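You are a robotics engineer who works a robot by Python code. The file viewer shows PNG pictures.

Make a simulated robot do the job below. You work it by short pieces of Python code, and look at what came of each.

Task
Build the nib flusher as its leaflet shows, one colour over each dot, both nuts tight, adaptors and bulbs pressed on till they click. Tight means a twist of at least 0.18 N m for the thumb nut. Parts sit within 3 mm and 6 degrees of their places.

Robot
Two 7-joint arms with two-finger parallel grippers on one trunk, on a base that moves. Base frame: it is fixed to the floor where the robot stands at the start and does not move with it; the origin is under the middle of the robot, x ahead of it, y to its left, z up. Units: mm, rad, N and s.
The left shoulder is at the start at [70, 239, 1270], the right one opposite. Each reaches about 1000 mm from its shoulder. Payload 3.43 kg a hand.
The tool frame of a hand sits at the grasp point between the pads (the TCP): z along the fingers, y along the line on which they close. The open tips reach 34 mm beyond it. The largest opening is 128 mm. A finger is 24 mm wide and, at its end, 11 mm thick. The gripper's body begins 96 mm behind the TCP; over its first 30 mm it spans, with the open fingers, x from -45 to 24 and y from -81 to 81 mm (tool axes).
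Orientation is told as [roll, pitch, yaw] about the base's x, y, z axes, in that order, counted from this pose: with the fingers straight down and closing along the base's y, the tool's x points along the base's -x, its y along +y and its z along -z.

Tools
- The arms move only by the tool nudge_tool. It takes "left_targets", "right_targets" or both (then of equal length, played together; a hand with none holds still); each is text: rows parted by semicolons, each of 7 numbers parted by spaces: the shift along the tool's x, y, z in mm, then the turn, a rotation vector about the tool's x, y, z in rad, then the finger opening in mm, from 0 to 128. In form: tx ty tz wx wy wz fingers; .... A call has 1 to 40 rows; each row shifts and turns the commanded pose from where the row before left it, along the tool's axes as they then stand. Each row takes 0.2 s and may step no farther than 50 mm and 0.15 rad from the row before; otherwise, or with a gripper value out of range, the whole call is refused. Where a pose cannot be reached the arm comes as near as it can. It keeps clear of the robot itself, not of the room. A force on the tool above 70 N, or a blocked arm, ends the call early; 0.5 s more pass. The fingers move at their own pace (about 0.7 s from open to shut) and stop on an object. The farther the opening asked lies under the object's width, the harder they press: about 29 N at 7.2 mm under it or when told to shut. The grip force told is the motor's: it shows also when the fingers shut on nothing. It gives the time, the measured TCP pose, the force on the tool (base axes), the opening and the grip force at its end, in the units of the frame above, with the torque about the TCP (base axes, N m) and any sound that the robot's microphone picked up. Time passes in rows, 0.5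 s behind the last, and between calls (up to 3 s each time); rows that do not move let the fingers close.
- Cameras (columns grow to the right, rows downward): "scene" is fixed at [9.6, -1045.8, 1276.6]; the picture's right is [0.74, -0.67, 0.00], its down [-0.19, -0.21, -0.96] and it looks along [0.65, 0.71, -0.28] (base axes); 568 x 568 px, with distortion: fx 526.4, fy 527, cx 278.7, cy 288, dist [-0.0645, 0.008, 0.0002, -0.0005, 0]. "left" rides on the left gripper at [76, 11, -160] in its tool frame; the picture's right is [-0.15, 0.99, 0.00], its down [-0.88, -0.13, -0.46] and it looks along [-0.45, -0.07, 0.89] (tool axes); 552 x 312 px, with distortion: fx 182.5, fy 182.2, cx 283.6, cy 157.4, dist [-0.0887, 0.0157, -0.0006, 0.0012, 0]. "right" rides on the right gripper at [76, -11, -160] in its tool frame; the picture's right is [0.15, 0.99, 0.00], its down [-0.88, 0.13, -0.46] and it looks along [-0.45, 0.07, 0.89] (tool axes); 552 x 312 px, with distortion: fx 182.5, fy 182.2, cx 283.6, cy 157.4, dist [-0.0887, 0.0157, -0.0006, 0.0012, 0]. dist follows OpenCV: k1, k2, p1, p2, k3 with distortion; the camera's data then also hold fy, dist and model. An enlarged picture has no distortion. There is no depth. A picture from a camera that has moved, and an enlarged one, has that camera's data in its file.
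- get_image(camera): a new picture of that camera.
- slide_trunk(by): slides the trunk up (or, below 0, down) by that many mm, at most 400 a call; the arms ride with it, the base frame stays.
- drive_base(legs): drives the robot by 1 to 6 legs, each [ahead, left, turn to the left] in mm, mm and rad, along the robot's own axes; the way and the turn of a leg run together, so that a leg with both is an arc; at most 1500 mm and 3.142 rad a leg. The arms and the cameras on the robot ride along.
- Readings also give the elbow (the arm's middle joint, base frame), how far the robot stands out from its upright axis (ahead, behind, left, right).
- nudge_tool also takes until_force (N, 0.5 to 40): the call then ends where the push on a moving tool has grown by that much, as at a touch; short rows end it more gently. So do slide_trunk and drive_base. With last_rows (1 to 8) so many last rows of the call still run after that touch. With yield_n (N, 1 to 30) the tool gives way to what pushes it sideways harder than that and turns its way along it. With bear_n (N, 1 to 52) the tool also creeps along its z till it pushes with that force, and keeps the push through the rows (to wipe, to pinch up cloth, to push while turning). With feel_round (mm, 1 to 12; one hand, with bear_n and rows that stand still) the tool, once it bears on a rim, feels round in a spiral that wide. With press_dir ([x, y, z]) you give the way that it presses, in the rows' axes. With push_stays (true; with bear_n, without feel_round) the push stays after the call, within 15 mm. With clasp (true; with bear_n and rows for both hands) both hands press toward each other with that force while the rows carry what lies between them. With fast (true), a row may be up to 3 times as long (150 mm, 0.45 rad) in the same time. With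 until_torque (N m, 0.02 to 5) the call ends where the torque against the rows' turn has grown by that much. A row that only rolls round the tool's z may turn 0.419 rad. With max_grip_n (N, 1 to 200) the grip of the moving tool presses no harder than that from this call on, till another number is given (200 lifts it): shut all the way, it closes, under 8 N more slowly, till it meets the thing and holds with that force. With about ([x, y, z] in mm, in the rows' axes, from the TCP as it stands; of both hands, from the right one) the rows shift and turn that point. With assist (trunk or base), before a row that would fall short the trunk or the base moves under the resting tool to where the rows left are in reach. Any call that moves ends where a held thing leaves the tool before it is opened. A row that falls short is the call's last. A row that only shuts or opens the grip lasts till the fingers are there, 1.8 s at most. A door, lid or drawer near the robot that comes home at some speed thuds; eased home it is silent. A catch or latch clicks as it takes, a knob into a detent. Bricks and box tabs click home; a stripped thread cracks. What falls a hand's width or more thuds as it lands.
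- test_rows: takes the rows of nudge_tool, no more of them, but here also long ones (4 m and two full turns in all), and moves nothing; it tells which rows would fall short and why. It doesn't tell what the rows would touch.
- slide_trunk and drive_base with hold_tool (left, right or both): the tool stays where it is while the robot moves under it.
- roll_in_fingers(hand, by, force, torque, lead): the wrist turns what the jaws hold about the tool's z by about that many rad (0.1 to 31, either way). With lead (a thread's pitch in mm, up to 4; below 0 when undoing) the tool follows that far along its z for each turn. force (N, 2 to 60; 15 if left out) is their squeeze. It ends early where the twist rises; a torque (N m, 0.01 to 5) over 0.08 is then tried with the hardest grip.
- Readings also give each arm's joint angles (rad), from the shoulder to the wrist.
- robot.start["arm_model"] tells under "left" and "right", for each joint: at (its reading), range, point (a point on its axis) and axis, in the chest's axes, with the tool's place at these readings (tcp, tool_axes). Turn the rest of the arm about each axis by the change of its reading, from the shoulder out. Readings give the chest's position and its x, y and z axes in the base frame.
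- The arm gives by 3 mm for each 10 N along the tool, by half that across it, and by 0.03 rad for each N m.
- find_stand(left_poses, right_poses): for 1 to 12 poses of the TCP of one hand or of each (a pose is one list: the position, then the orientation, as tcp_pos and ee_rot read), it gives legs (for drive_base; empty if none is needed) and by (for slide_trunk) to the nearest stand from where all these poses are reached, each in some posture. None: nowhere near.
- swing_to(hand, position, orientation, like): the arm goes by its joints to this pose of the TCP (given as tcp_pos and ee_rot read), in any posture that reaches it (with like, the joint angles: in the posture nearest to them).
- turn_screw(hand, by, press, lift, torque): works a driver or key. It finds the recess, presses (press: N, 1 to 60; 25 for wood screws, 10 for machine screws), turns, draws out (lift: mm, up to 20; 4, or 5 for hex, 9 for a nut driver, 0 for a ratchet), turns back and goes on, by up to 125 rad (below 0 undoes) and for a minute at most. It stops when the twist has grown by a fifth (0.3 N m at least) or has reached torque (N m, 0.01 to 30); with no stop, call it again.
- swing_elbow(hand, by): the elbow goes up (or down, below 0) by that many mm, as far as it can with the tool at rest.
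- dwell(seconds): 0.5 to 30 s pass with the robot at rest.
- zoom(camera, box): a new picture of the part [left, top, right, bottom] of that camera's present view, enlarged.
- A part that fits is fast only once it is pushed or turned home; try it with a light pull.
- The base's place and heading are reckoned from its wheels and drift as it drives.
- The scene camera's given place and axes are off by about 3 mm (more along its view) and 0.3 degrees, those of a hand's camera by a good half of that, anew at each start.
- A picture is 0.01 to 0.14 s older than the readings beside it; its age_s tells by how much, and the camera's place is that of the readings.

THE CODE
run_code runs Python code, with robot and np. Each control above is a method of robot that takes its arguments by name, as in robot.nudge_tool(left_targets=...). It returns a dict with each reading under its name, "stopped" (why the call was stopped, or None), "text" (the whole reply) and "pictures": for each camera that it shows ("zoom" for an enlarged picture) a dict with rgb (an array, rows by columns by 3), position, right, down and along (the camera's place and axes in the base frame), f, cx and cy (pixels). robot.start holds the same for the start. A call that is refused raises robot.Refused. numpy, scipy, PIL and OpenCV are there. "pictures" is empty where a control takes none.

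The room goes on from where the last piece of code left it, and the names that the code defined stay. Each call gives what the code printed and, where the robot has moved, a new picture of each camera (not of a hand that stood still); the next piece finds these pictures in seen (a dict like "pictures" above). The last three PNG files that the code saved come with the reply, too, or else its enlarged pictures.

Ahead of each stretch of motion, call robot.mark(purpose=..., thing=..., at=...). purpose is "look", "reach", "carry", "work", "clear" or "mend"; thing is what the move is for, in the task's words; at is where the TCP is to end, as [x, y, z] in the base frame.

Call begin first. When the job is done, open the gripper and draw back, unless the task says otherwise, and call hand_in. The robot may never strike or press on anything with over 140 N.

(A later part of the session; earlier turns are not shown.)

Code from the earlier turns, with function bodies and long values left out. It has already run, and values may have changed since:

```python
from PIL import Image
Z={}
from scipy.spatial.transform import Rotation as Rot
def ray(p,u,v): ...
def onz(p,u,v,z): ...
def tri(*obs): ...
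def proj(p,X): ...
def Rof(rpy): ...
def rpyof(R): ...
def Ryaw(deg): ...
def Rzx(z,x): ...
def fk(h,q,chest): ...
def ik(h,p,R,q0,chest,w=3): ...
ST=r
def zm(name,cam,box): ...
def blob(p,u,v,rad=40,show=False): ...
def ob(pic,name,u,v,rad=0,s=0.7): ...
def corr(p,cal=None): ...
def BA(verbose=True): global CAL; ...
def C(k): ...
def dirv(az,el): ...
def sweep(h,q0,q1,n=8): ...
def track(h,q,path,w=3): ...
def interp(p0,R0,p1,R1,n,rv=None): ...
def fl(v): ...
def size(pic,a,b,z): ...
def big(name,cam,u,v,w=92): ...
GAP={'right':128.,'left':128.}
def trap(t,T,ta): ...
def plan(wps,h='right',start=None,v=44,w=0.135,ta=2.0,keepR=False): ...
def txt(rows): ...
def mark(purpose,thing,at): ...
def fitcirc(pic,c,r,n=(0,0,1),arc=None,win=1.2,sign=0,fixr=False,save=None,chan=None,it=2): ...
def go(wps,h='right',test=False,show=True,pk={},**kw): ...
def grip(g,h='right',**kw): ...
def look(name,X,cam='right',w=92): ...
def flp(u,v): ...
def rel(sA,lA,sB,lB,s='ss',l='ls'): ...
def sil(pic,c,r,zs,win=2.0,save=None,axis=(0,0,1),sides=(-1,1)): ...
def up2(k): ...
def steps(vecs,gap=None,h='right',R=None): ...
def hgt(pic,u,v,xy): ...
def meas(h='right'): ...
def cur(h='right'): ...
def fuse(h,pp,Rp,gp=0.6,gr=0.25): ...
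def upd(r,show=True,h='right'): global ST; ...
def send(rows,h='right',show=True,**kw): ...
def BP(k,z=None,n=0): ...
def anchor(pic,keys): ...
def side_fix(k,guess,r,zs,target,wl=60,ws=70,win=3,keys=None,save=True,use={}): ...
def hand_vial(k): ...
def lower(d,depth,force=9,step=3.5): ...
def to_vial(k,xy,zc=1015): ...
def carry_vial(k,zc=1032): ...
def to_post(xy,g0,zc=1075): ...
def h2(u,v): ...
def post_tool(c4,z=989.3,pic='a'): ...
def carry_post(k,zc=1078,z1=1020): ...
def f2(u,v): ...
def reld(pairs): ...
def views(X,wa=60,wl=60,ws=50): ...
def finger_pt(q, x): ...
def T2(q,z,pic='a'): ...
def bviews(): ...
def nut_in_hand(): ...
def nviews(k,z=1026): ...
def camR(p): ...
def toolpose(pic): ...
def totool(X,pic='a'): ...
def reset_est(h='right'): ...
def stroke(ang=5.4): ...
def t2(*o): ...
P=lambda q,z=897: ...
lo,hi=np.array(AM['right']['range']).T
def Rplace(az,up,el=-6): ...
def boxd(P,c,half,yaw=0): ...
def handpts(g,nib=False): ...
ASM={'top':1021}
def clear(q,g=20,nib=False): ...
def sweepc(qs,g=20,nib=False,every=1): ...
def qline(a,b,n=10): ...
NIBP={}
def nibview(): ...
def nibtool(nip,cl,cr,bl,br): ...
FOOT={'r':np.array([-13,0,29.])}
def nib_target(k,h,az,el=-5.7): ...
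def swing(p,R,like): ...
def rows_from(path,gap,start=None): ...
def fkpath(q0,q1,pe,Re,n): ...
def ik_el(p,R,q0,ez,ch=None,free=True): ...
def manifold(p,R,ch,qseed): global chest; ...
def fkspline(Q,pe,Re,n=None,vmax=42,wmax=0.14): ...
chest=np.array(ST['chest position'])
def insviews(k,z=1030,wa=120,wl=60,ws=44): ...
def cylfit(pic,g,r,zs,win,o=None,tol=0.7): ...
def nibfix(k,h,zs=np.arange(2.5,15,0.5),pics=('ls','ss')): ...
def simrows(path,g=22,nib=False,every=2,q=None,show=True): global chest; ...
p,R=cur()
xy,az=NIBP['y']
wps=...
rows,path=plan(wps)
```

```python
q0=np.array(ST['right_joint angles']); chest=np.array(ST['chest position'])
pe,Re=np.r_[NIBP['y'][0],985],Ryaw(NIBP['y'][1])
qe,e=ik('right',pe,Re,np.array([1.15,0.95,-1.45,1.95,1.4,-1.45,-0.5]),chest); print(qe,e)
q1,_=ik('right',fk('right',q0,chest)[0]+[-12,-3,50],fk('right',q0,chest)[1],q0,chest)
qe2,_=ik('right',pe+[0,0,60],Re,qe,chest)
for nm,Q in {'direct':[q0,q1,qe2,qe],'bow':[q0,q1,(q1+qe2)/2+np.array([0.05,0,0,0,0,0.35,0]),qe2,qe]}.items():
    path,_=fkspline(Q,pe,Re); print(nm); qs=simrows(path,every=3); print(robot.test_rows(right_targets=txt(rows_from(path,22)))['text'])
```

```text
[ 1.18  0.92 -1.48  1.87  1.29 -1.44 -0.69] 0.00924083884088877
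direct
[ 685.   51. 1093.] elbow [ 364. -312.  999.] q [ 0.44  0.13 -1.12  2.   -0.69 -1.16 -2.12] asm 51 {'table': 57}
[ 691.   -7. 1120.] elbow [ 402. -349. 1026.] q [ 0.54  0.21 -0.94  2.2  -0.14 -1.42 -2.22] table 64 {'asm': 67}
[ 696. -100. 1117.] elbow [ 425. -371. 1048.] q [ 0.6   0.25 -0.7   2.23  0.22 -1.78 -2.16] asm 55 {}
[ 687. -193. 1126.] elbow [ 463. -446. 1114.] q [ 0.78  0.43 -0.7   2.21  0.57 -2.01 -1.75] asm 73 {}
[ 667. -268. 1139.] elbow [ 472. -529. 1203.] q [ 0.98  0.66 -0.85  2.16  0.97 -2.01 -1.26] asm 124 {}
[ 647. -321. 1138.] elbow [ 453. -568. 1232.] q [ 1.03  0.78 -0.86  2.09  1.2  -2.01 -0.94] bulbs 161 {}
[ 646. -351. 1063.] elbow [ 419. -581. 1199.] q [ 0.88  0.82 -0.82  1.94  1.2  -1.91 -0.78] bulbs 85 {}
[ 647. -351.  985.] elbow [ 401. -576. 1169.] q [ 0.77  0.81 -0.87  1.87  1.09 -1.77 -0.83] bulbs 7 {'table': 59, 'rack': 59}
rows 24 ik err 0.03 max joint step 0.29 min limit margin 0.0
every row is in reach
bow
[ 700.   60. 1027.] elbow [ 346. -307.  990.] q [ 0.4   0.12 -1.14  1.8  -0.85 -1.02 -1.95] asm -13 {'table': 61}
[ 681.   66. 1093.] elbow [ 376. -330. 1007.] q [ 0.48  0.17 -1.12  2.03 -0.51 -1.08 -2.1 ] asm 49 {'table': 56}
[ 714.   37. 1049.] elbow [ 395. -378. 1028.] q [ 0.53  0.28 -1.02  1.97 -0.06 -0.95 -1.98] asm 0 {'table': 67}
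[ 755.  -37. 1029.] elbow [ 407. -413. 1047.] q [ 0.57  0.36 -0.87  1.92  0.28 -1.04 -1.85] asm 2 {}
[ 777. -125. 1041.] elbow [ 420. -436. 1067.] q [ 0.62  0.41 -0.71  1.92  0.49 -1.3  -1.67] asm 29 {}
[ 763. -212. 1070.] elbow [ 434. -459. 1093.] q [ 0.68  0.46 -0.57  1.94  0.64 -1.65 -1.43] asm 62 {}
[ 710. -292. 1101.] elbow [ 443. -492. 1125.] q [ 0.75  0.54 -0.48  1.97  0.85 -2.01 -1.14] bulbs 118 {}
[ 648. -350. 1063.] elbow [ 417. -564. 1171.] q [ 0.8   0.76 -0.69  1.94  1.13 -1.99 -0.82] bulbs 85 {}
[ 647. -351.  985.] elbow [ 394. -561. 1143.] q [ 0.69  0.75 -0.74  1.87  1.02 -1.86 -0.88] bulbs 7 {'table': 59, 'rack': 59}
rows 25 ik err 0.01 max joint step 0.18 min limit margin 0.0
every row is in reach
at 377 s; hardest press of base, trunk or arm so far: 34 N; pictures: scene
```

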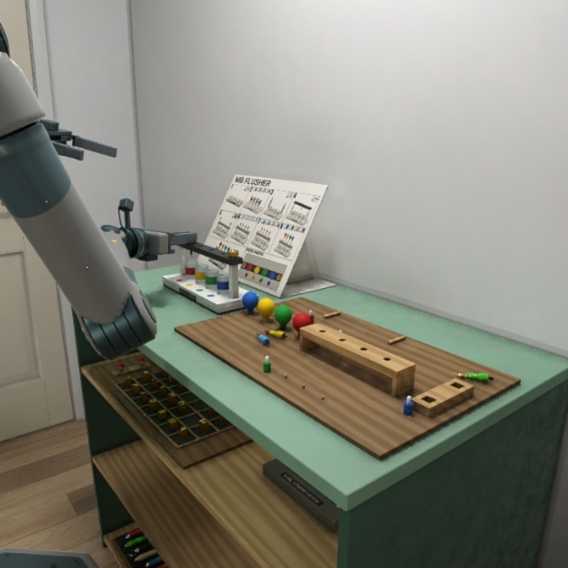

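```python
def qlift(q,d): f=fk('right',q,chest); return ik('right',f[0]+np.array(d,float),f[1],q,chest)[0]
qa=qlift(q0,[-5,-1.3,22]); q1=qlift(qa,[-7,-1.7,28]); qe1=qlift(qe,[0,0,25]); qe2=qlift(qe1,[0,0,35])
path,_=fkspline([q0,qa,q1,qe2,qe1,qe],pe,Re,vmax=38); p,R=cur()
for w in path[:5]: print((w[0]-p).round(1),(R.T@(w[0]-p))[1].round(1),np.degrees(Rot.from_matrix(w[1]@R.T).magnitude()).round(1))
for w in path[-5:]: print('  end',(w[0]-pe).round(1),np.degrees(Rot.from_matrix(w[1]@Re.T).magnitude()).round(1))
qs=simrows(path,every=3); rows=rows_from(path,24); print(robot.test_rows(right_targets=txt(rows))['text'])
```

```text
[-1.8 -0.5  8.2] 0.0 0.0
[-7.8 -1.6 32.6] -0.5 0.1
[-15.8  -5.7  67.9] 1.4 0.6
[-18.5 -19.1  97.8] 13.6 5.4
[-15.9 -35.3 108. ] 29.9 11.9
  end [ -1.4   3.2 106.9] 2.6
  end [-0.   0.1 70.2] 0.2
  end [ 0.1 -0.2 33.5] 0.0
  end [0.1 0.  8.4] 0.0
  end [0. 0. 0.] 0.0
[ 700.   60. 1026.] elbow [ 346. -308.  990.] q [ 0.4   0.12 -1.14  1.8  -0.85 -1.02 -1.95] asm -14 {'table': 61}
[ 683.   42. 1116.] elbow [ 376. -316. 1005.] q [ 0.47  0.14 -1.09  2.08 -0.56 -1.23 -2.18] table 56 {}
[ 694.  -20. 1125.] elbow [ 411. -348. 1032.] q [ 0.56  0.21 -0.88  2.21 -0.04 -1.5  -2.23] table 67 {'asm': 69}
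[ 699. -115. 1124.] elbow [ 433. -363. 1052.] q [ 0.62  0.23 -0.64  2.22  0.25 -1.87 -2.16] asm 61 {}
[ 688. -205. 1135.] elbow [ 477. -467. 1146.] q [ 0.87  0.49 -0.77  2.19  0.68 -2.01 -1.61] asm 84 {}
[ 668. -276. 1147.] elbow [ 475. -536. 1220.] q [ 1.03  0.68 -0.87  2.14  1.04 -2.01 -1.18] asm 137 {}
[ 648. -326. 1141.] elbow [ 453. -571. 1237.] q [ 1.04  0.79 -0.86  2.06  1.24 -2.01 -0.89] bulbs 164 {}
[ 647. -351. 1055.] elbow [ 418. -582. 1200.] q [ 0.88  0.82 -0.85  1.93  1.2  -1.88 -0.77] bulbs 77 {}
[ 647. -351.  985.] elbow [ 402. -579. 1173.] q [ 0.78  0.81 -0.89  1.87  1.1  -1.76 -0.82] bulbs 7 {'table': 59, 'rack': 59}
rows 25 ik err 0.03 max joint step 0.29 min limit margin 0.0
every row is in reach
at 377 s; hardest press of base, trunk or arm so far: 34 N; pictures: scene
```

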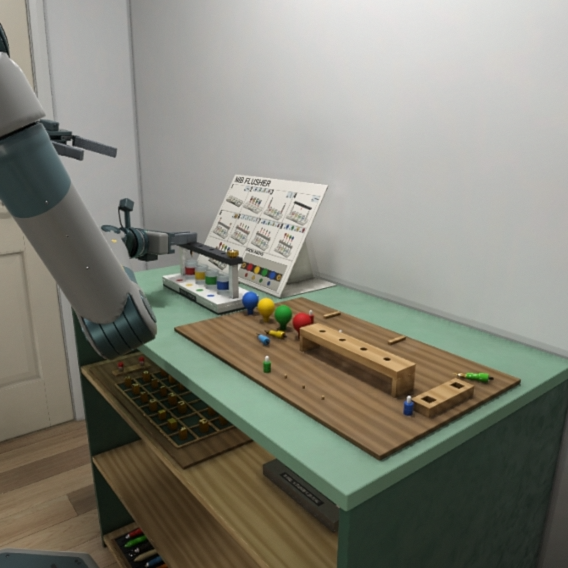

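```python
mark('clear','red nib',p+[-15,-5,68]); grip(23,show=False)
mark('reach','yellow nib',[*NIBP['y'][0],926]); rows=rows_from(path,23); rows[6:,6]=19
r=send(rows); print(r['right_elbow'],meas()[0]-pe)
p,R=meas(); look('a',[655,-350,905],w=150); Image.fromarray(up2('a')).save('c1.png')
look('ss',[655,-350,915],'scene',70); Image.fromarray(Z['ss']['rgb']).save('c2.png')
look('ls',BP('r',1000),'left',70); Image.fromarray(Z['ls']['rgb'][::-1,::-1]).save('c3.png')
```

```text
t 385.0 | pos [646.8, -348.8, 983.3] rot [ 0.17 -0.11 94.6 ] F [0.3, 0.4, 0.0] T [-0.04, 0.03, 0.01] gap 18.7 grip 0.0 q [ 0.95  0.87 -1.15  1.89  1.19 -1.62 -0.73]
    ['hardest press of base, trunk or arm so far: 34 N', 'stops so far: 1']
[414.9, -599.9, 1217.1] [-0.23  2.29 -1.7 ]
at 385 s; hardest press of base, trunk or arm so far: 34 N; pictures: scene, right, c1.png, c2.png, c3.png
```

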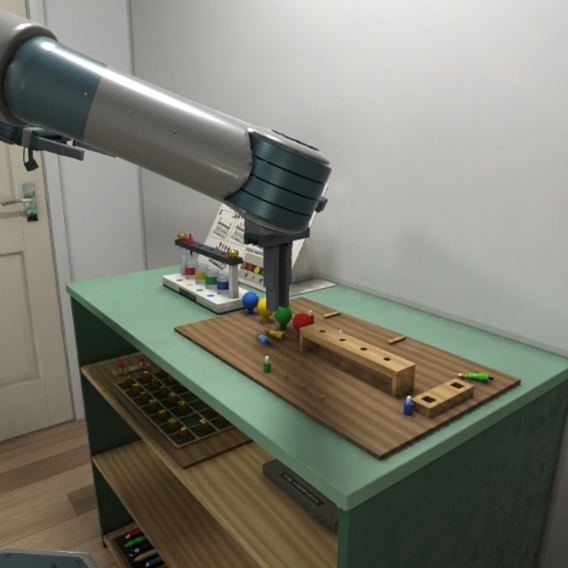

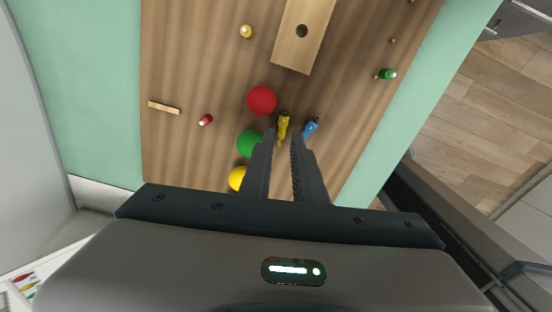

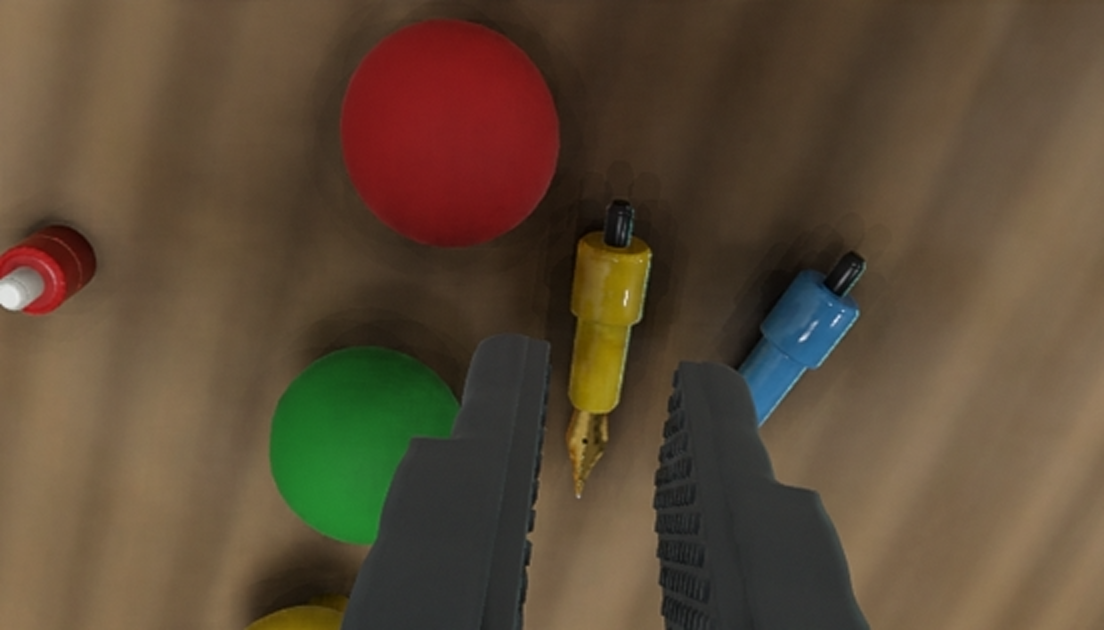

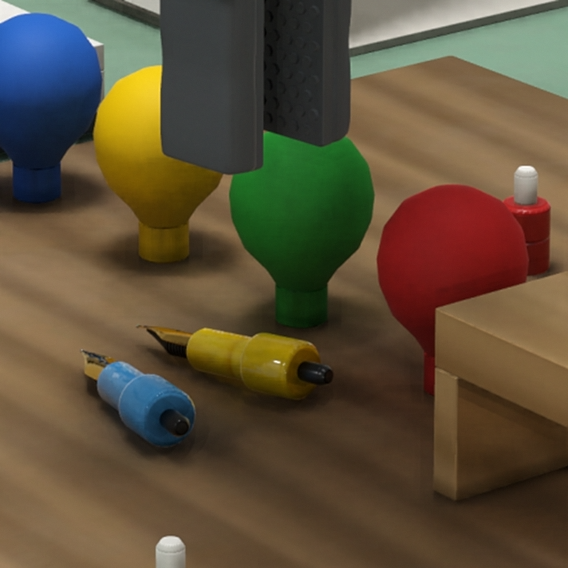

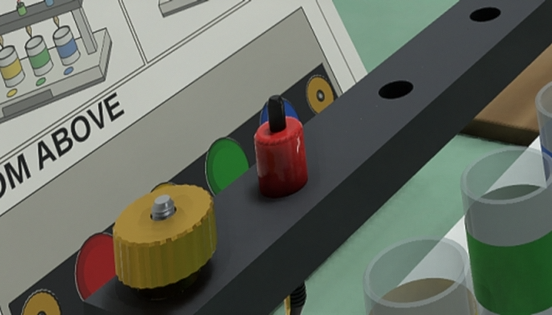

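```python
A,M,B=nibtool((620,205),(571,304),(644,313),(568,398),(618,404))
BR=tri((C('a'),*h2(450,133)),(C('ss'),453,262),(C('r25'),*h2(892,281)))
BG=tri((C('a'),*h2(372,446)),(C('ss'),302,203))
print(BR,BG,totool(BR[0]),totool(BG[0]),'dia',size('a',h2(341,133),h2(560,133),BR[0][2]))
def fgap(dx,g,cy):
    out=[]
    for b in (totool(BR[0]),totool(BG[0])):
        out.append(np.hypot(max(abs(b[0]-dx)-12,0),abs(b[1]-cy)-g/2-11)-18)
    return np.round(out,1)
for dx in (8,6,4,2,0,-2): print(dx,'collar foot x',round(A[0]-22-dx,1),fgap(dx,18,M[1]),fgap(dx,18,M[1]+0.7))
```

```text
nipple end [22.9  -0.61 84.73] collar foot [ 2.5   0.05 86.43] dia 14.3 barrel end [-17.48   0.03  88.22] yaw -0.9
(array([ 680.57, -381.28,  921.24]), [1.1, 0.3, 1.0]) (array([ 684.58, -323.97,  920.36]), [0.4, 0.4]) [ 34.6  -31.7   61.85] [-22.21 -40.27  62.66] dia 35.93790309493827
8 collar foot x -7.1 [0.7 9.3] [1.2 9.8]
6 collar foot x -5.1 [2.3 8. ] [2.8 8.5]
4 collar foot x -3.1 [4.  6.8] [4.4 7.4]
2 collar foot x -1.1 [5.7 5.7] [6.1 6.3]
0 collar foot x 0.9 [7.5 4.7] [7.8 5.4]
-2 collar foot x 2.9 [9.3 3.9] [9.6 4.6]
at 385 s; hardest press of base, trunk or arm so far: 34 N; pictures: none, as the robot has not moved
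```

```python
send([[4,0,5,0,0,-0.01,18.5],[1,0,12,0,0,-0.004,18.5],[0,0,16,0,0,0,18.5],[0,0,11,0,0,0,18.5],[0,0,4.5,0,0,0,18.5]])
p,R=meas(); look('a',p+R@[0,-6,30],w=130); Image.fromarray(up2('a')).save('c1.png')
look('ss',[655,-350,910],'scene',60); Image.fromarray(Z['ss']['rgb']).save('c2.png')
```

```text
t 386.4 | pos [647.4, -354.7, 934.2] rot [ 0.29 -0.06 95.57] F [0.6, -0.7, 1.1] T [-0.02, 0.01, 0.01] gap 18.7 grip 0.0 q [ 0.89  0.86 -1.18  1.82  1.13 -1.54 -0.79]
    ['hardest press of base, trunk or arm so far: 34 N', 'stops so far: 1']
at 386 s; hardest press of base, trunk or arm so far: 34 N; pictures: scene, right, c1.png, c2.png
```

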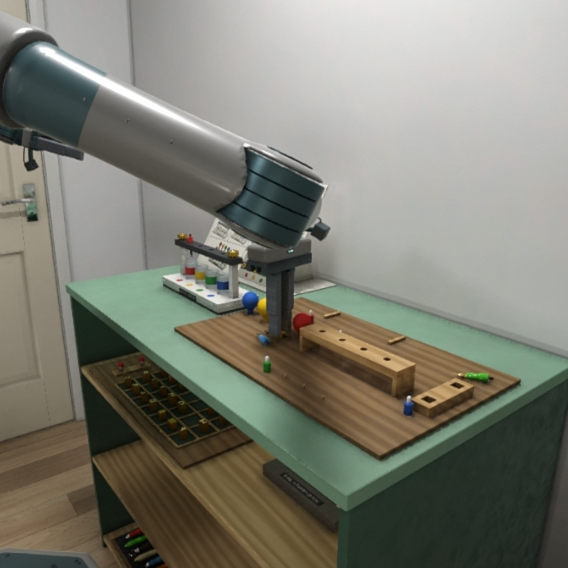

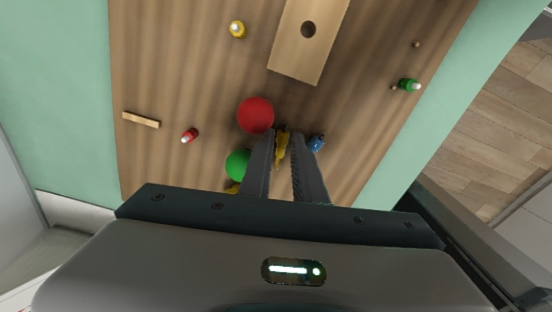

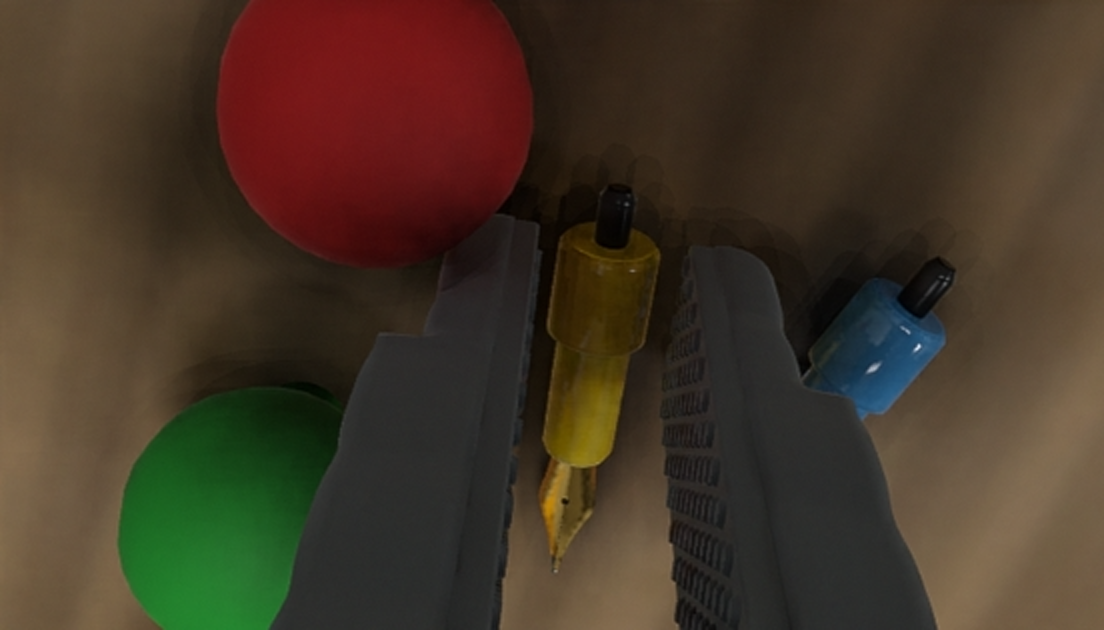

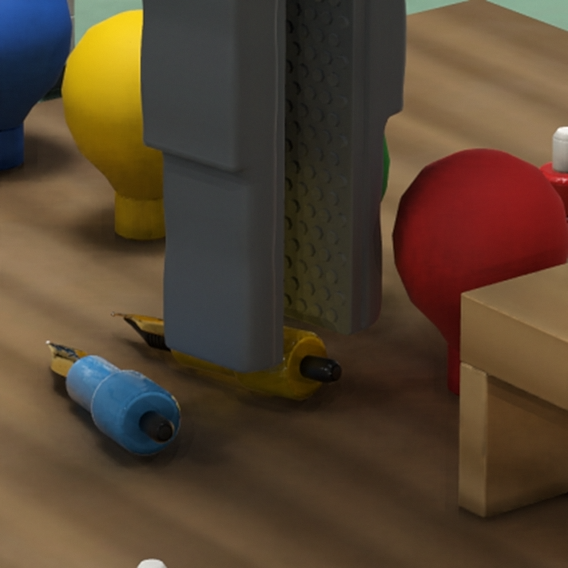

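```python
A,M,B=nibtool((618,190),(546,322),(645,331),(543,444),(612,452))
dz=M[2]-0.7-28.7
send([[0,M[1]-0.0,dz/2,0,0,0,18.5],[0,0,dz/2,0,0,0,18.5]],until_force=4); grip(3)
FOOT['y']=np.array([A[0]-22,0,M[2]-dz]); print(FOOT['y'])
def plan_carry_nib(k,az,h=50,lift=70):
    global chest
    chest=np.array(ST['chest position']); q0=np.array(ST['right_joint angles']); pt,Rt=nib_target(k,h,az)
    qh,e=ik('right',pt,Rt,np.array([1.0,0.3,-1.8,1.95,-0.6,-1.45,-1.4]),chest)
    qa=qlift(q0,[0,0,lift/2]); q1=qlift(qa,[0,0,lift/2]); qb=qlift(qh,[0,0,15]); q2=qlift(qb,[-5,0,20])
    path,_=fkspline([q0,qa,q1,q2,qb,qh],pt,Rt,vmax=40); p,R=cur()
    print([ (w[0]-p).round(1) for w in path[:4]],[(w[0]-pt).round(1) for w in path[-5:]])
    qs=simrows(path,14,True,every=3); rows=rows_from(path,GAP['right']); t=robot.test_rows(right_targets=txt(rows))['text']; print(t); return rows,t
ASM['top']=1003
rows,t=plan_carry_nib('y',10)
```

```text
nipple end [16.87 -0.37 36.97] collar foot [-3.58 -0.45 38.66] dia 13.9 barrel end [-23.71  -0.25  40.45] yaw -0.2
t 387.3 | pos [648.3, -354.3, 926.0] rot [ 0.29  0.06 95.57] F [-0.3, 0.1, 0.9] T [-0.01, 0.0, 0.05] gap 18.7 grip 0.1 q [ 0.88  0.86 -1.18  1.81  1.12 -1.52 -0.79]
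    ['hardest press of base, trunk or arm so far: 34 N', 'stops so far: 1']
t 387.8 | pos [648.3, -354.7, 926.2] rot [ 0.   -0.4  95.63] F [0.6, -0.3, 0.1] T [0.0, 0.01, 0.01] gap 12.7 grip 26.3 q [ 0.88  0.86 -1.18  1.81  1.12 -1.51 -0.8 ]
    ['hardest press of base, trunk or arm so far: 34 N', 'stops so far: 1']
[-5.13  0.   29.4 ]
[array([0.1, 0.1, 8.8]), array([-0.1,  0.1, 35.1]), array([-0.2,  0.2, 73.4]), array([ -0.4,   3.6, 111.9])] [array([ -4.4, -49.1,  81.9]), array([-10.5, -15.3,  67.9]), array([-4.8, -0. , 34.5]), array([ 0.3, -0.1,  8.8]), array([-0.,  0.,  0.])]
[ 648. -354.  935.] elbow [ 409. -592. 1200.] q [ 0.89  0.86 -1.18  1.8   1.13 -1.53 -0.8 ] bulbs -7 {'table': 9, 'rack': 52}
[ 648. -351. 1038.] elbow [ 424. -601. 1242.] q [ 1.03  0.89 -1.13  1.94  1.24 -1.7  -0.76] bulbs 60 {}
[ 662. -319. 1093.] elbow [ 460. -578. 1265.] q [ 1.16  0.82 -1.2   2.09  1.08 -1.82 -0.88] bulbs 107 {}
[ 686. -268. 1111.] elbow [ 494. -541. 1271.] q [ 1.22  0.71 -1.34  2.18  0.81 -1.85 -1.03] asm 104 {}
[ 703. -197. 1126.] elbow [ 528. -492. 1274.] q [ 1.28  0.57 -1.52  2.23  0.5  -1.85 -1.15] asm 69 {}
[ 702. -107. 1141.] elbow [ 558. -427. 1274.] q [ 1.32  0.41 -1.73  2.24  0.15 -1.85 -1.23] asm 77 {}
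[ 683.   -6. 1129.] elbow [ 574. -342. 1256.] q [ 1.3   0.2  -1.98  2.13 -0.26 -1.85 -1.26] asm 69 {}
[ 694.    9. 1061.] elbow [ 562. -326. 1218.] q [ 1.22  0.16 -2.08  1.95 -0.39 -1.76 -1.19] asm 2 {}
rows 22 ik err 0.0 max joint step 0.14 min limit margin 0.15
every row is in reach
at 388 s; hardest press of base, trunk or arm so far: 34 N; pictures: scene, right
```

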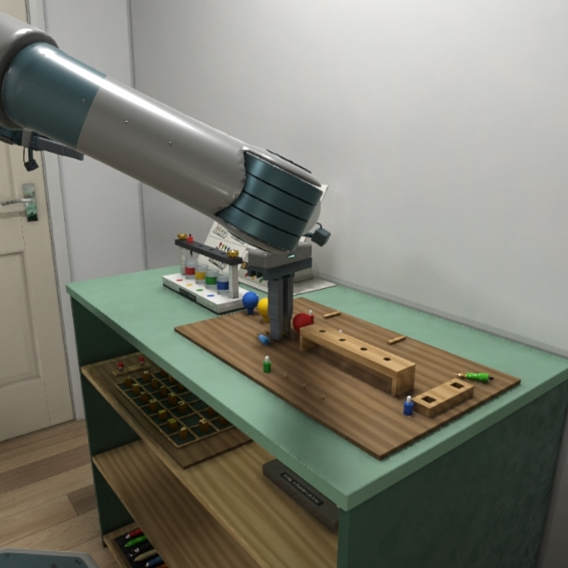

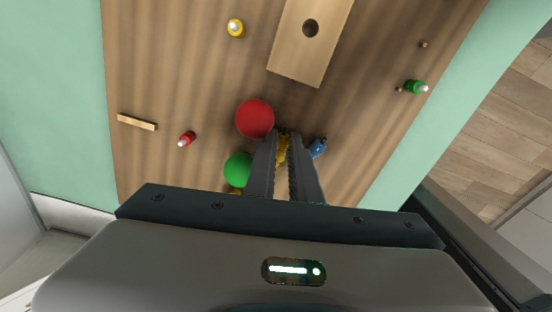

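```python
assert t.startswith('every')
mark('carry','yellow nib',nib_target('y',8,10)[0])
r=send(rows); print(r['right_elbow'])
insviews('y',1028); d,ln=nibfix('y',49,zs=np.arange(1.5,8,0.4))
```

```text
t 393.3 | pos [693.0, 10.9, 1059.9] rot [  -0.4    84.4  -170.68] F [0.2, -0.7, -1.1] T [0.01, 0.01, -0.01] gap 12.7 grip 26.1 q [ 1.23  0.14 -2.1   1.95 -0.37 -1.79 -1.17]
    ['hardest press of base, trunk or arm so far: 34 N', 'stops so far: 1']
[563.4, -322.3, 1220.7]
ls hole [ 718.63   18.09 1003.  ] off -0.78 lean deg 0.66 n 15
ss hole [ 720.33   10.65 1003.  ] off 0.11 lean deg 0.06 n 17
move [-0.54 -0.6 ] top leans toward [-0.36 -0.64]
at 393 s; hardest press of base, trunk or arm so far: 34 N; pictures: scene, right, c2.png, c3.png, side.png
```

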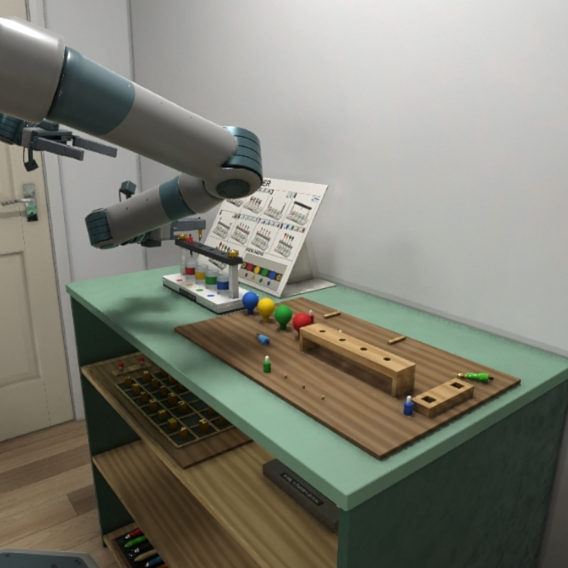

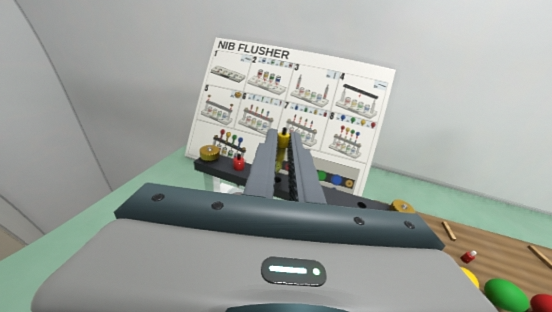

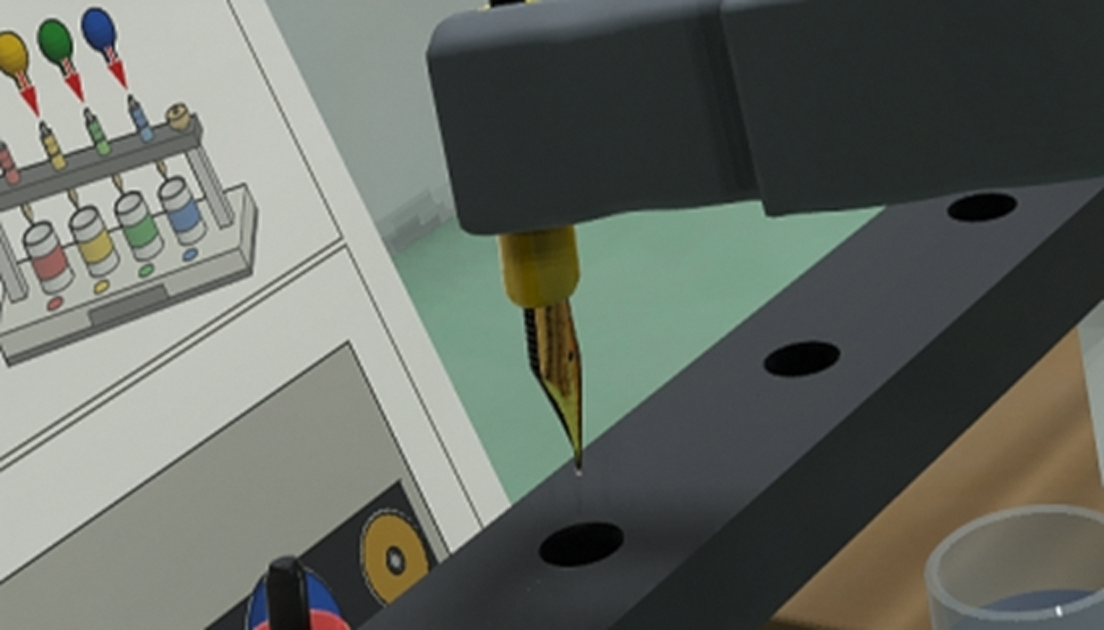

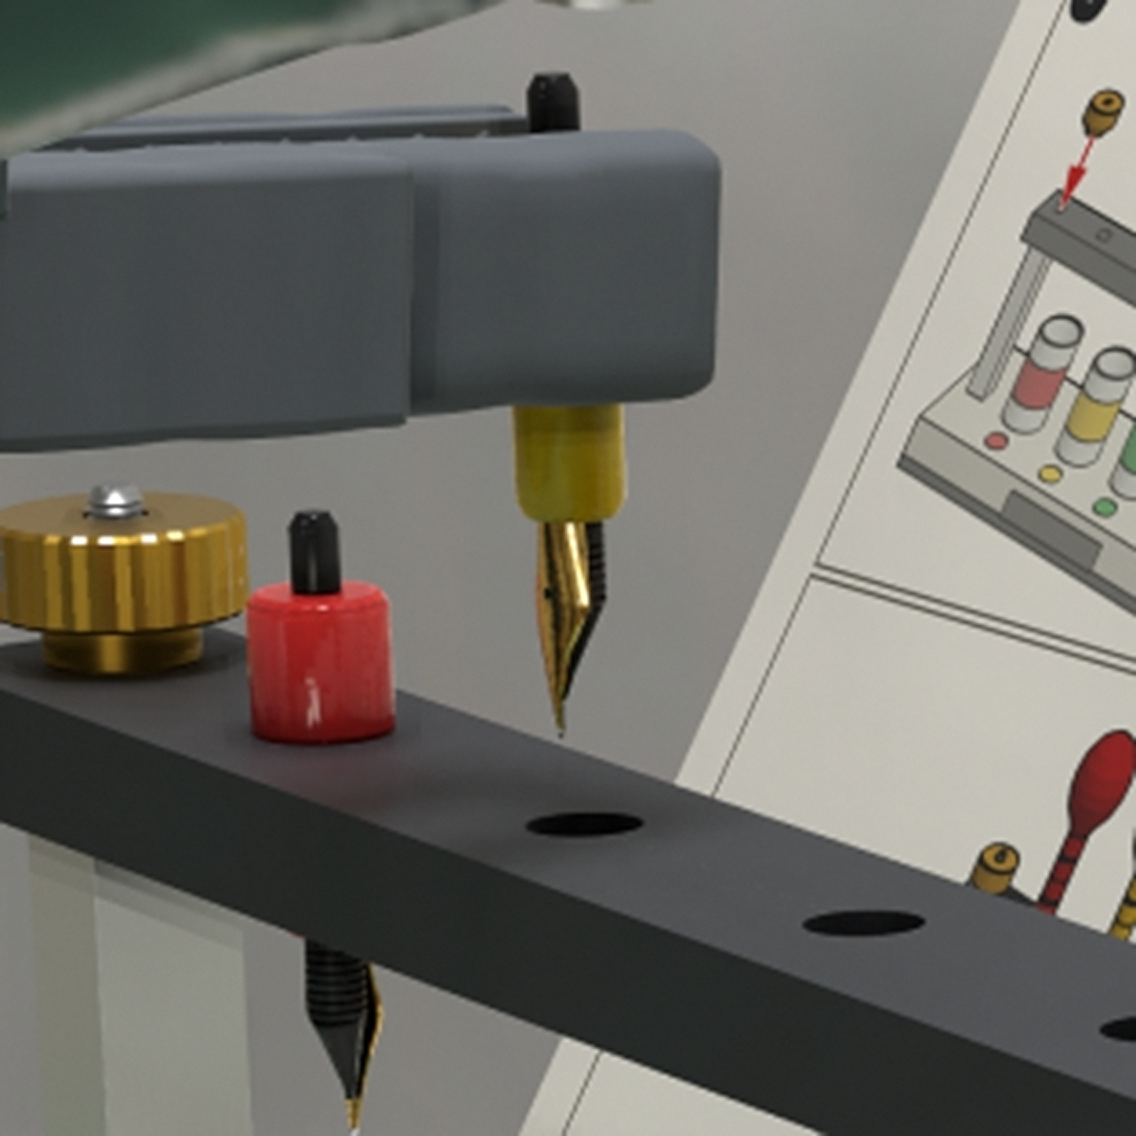

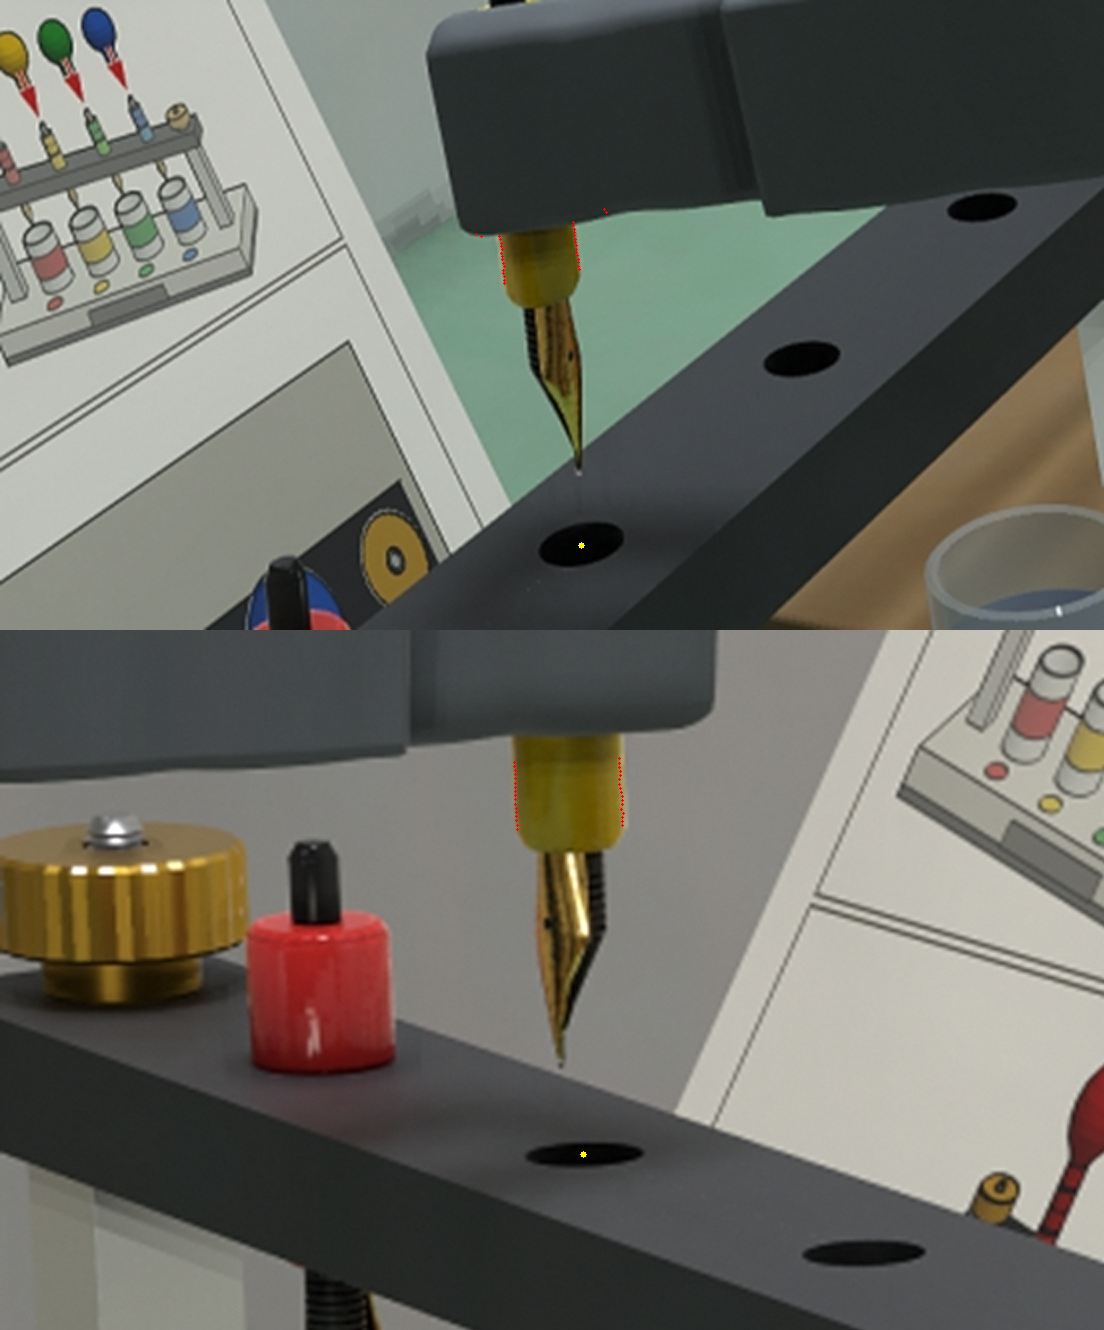

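```python
dx,dy=-0.54,-0.6
send(steps([[dx*.8,dy*.8,-4],[dx*.2,dy*.2,-6],[0,0,-8],[0,0,-8]]),until_force=3)
insviews('y',1015,wl=45,ws=36)
```

```text
t 394.9 | pos [693.2, 8.4, 1033.7] rot [  -0.63   84.4  -170.74] F [-0.4, -0.1, -0.2] T [-0.03, -0.02, 0.0] gap 12.7 grip 27.2 q [ 1.16  0.15 -2.08  1.9  -0.44 -1.75 -1.18]
    ['hardest press of base, trunk or arm so far: 34 N', 'stops so far: 1']
at 395 s; hardest press of base, trunk or arm so far: 34 N; pictures: scene, right, c1.png, c2.png, c3.png
```

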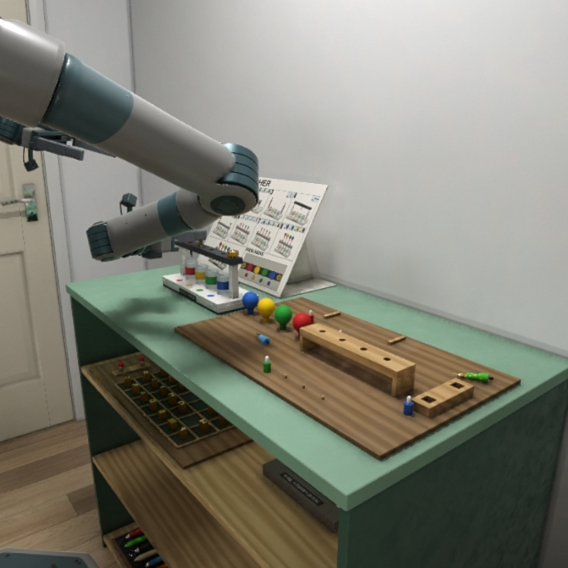

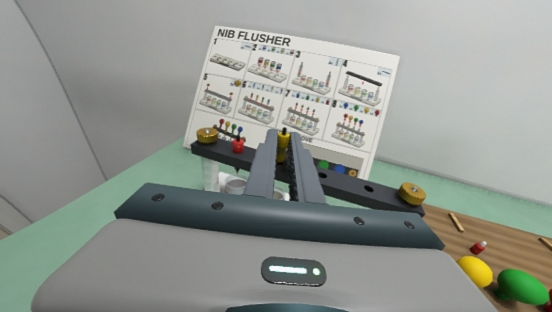

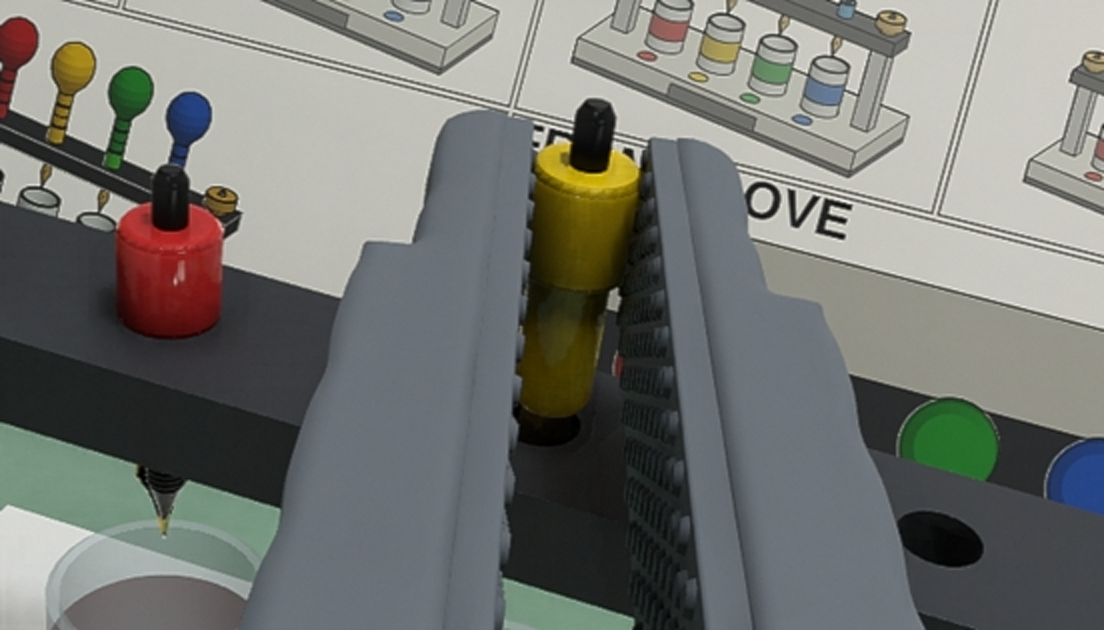

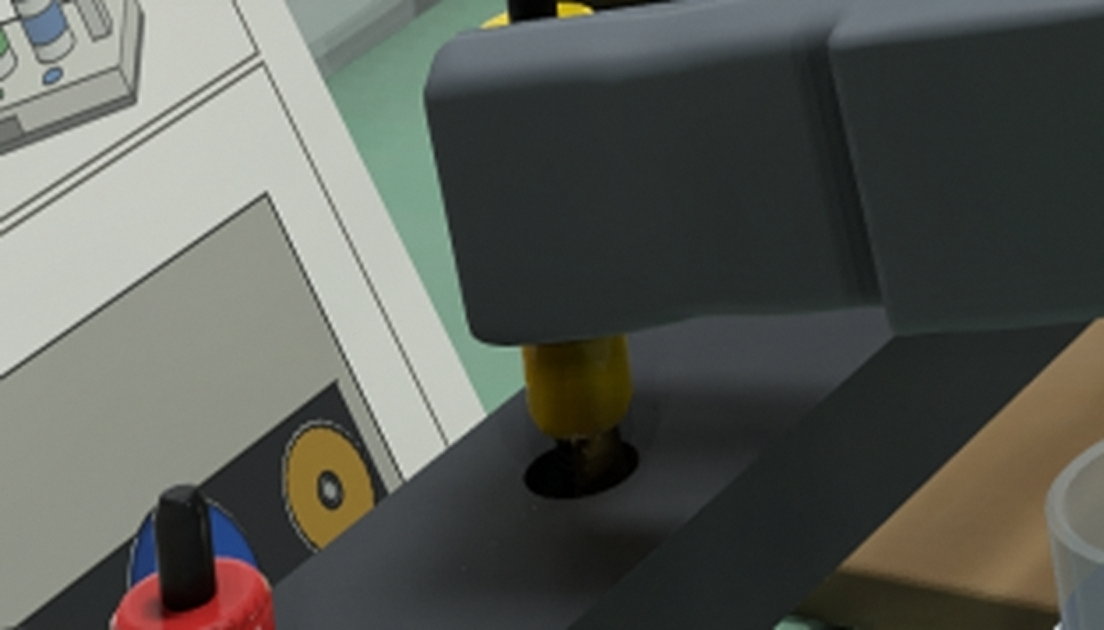

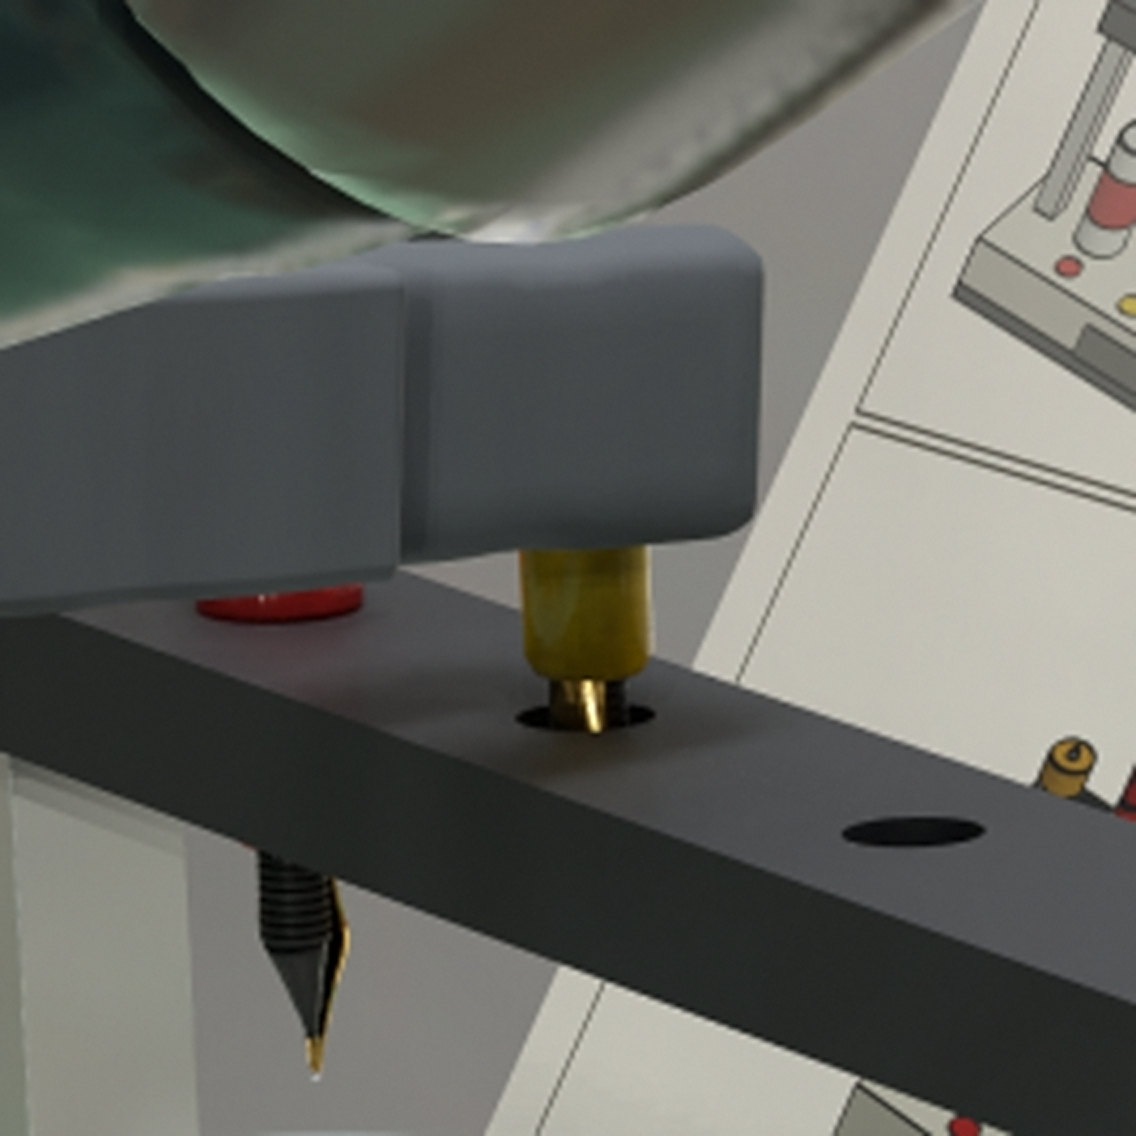

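```python
send(steps([[0,0,-3],[0,0,-3],[0,0,-3],[0,0,-3],[0,0,-2]]),until_force=4)
insviews('y',1010,wl=45,ws=36)
```

```text
t 396.3 | pos [692.8, 9.8, 1020.8] rot [  -1.38   84.51 -171.37] F [-1.3, 1.3, 0.7] T [0.01, 0.01, 0.08] gap 12.7 grip 26.9 q [ 1.14  0.15 -2.09  1.87 -0.46 -1.73 -1.17]
    ['hardest press of base, trunk or arm so far: 34 N', 'stops so far: 1']
at 396 s; hardest press of base, trunk or arm so far: 34 N; pictures: scene, right, c1.png, c2.png, c3.png
```

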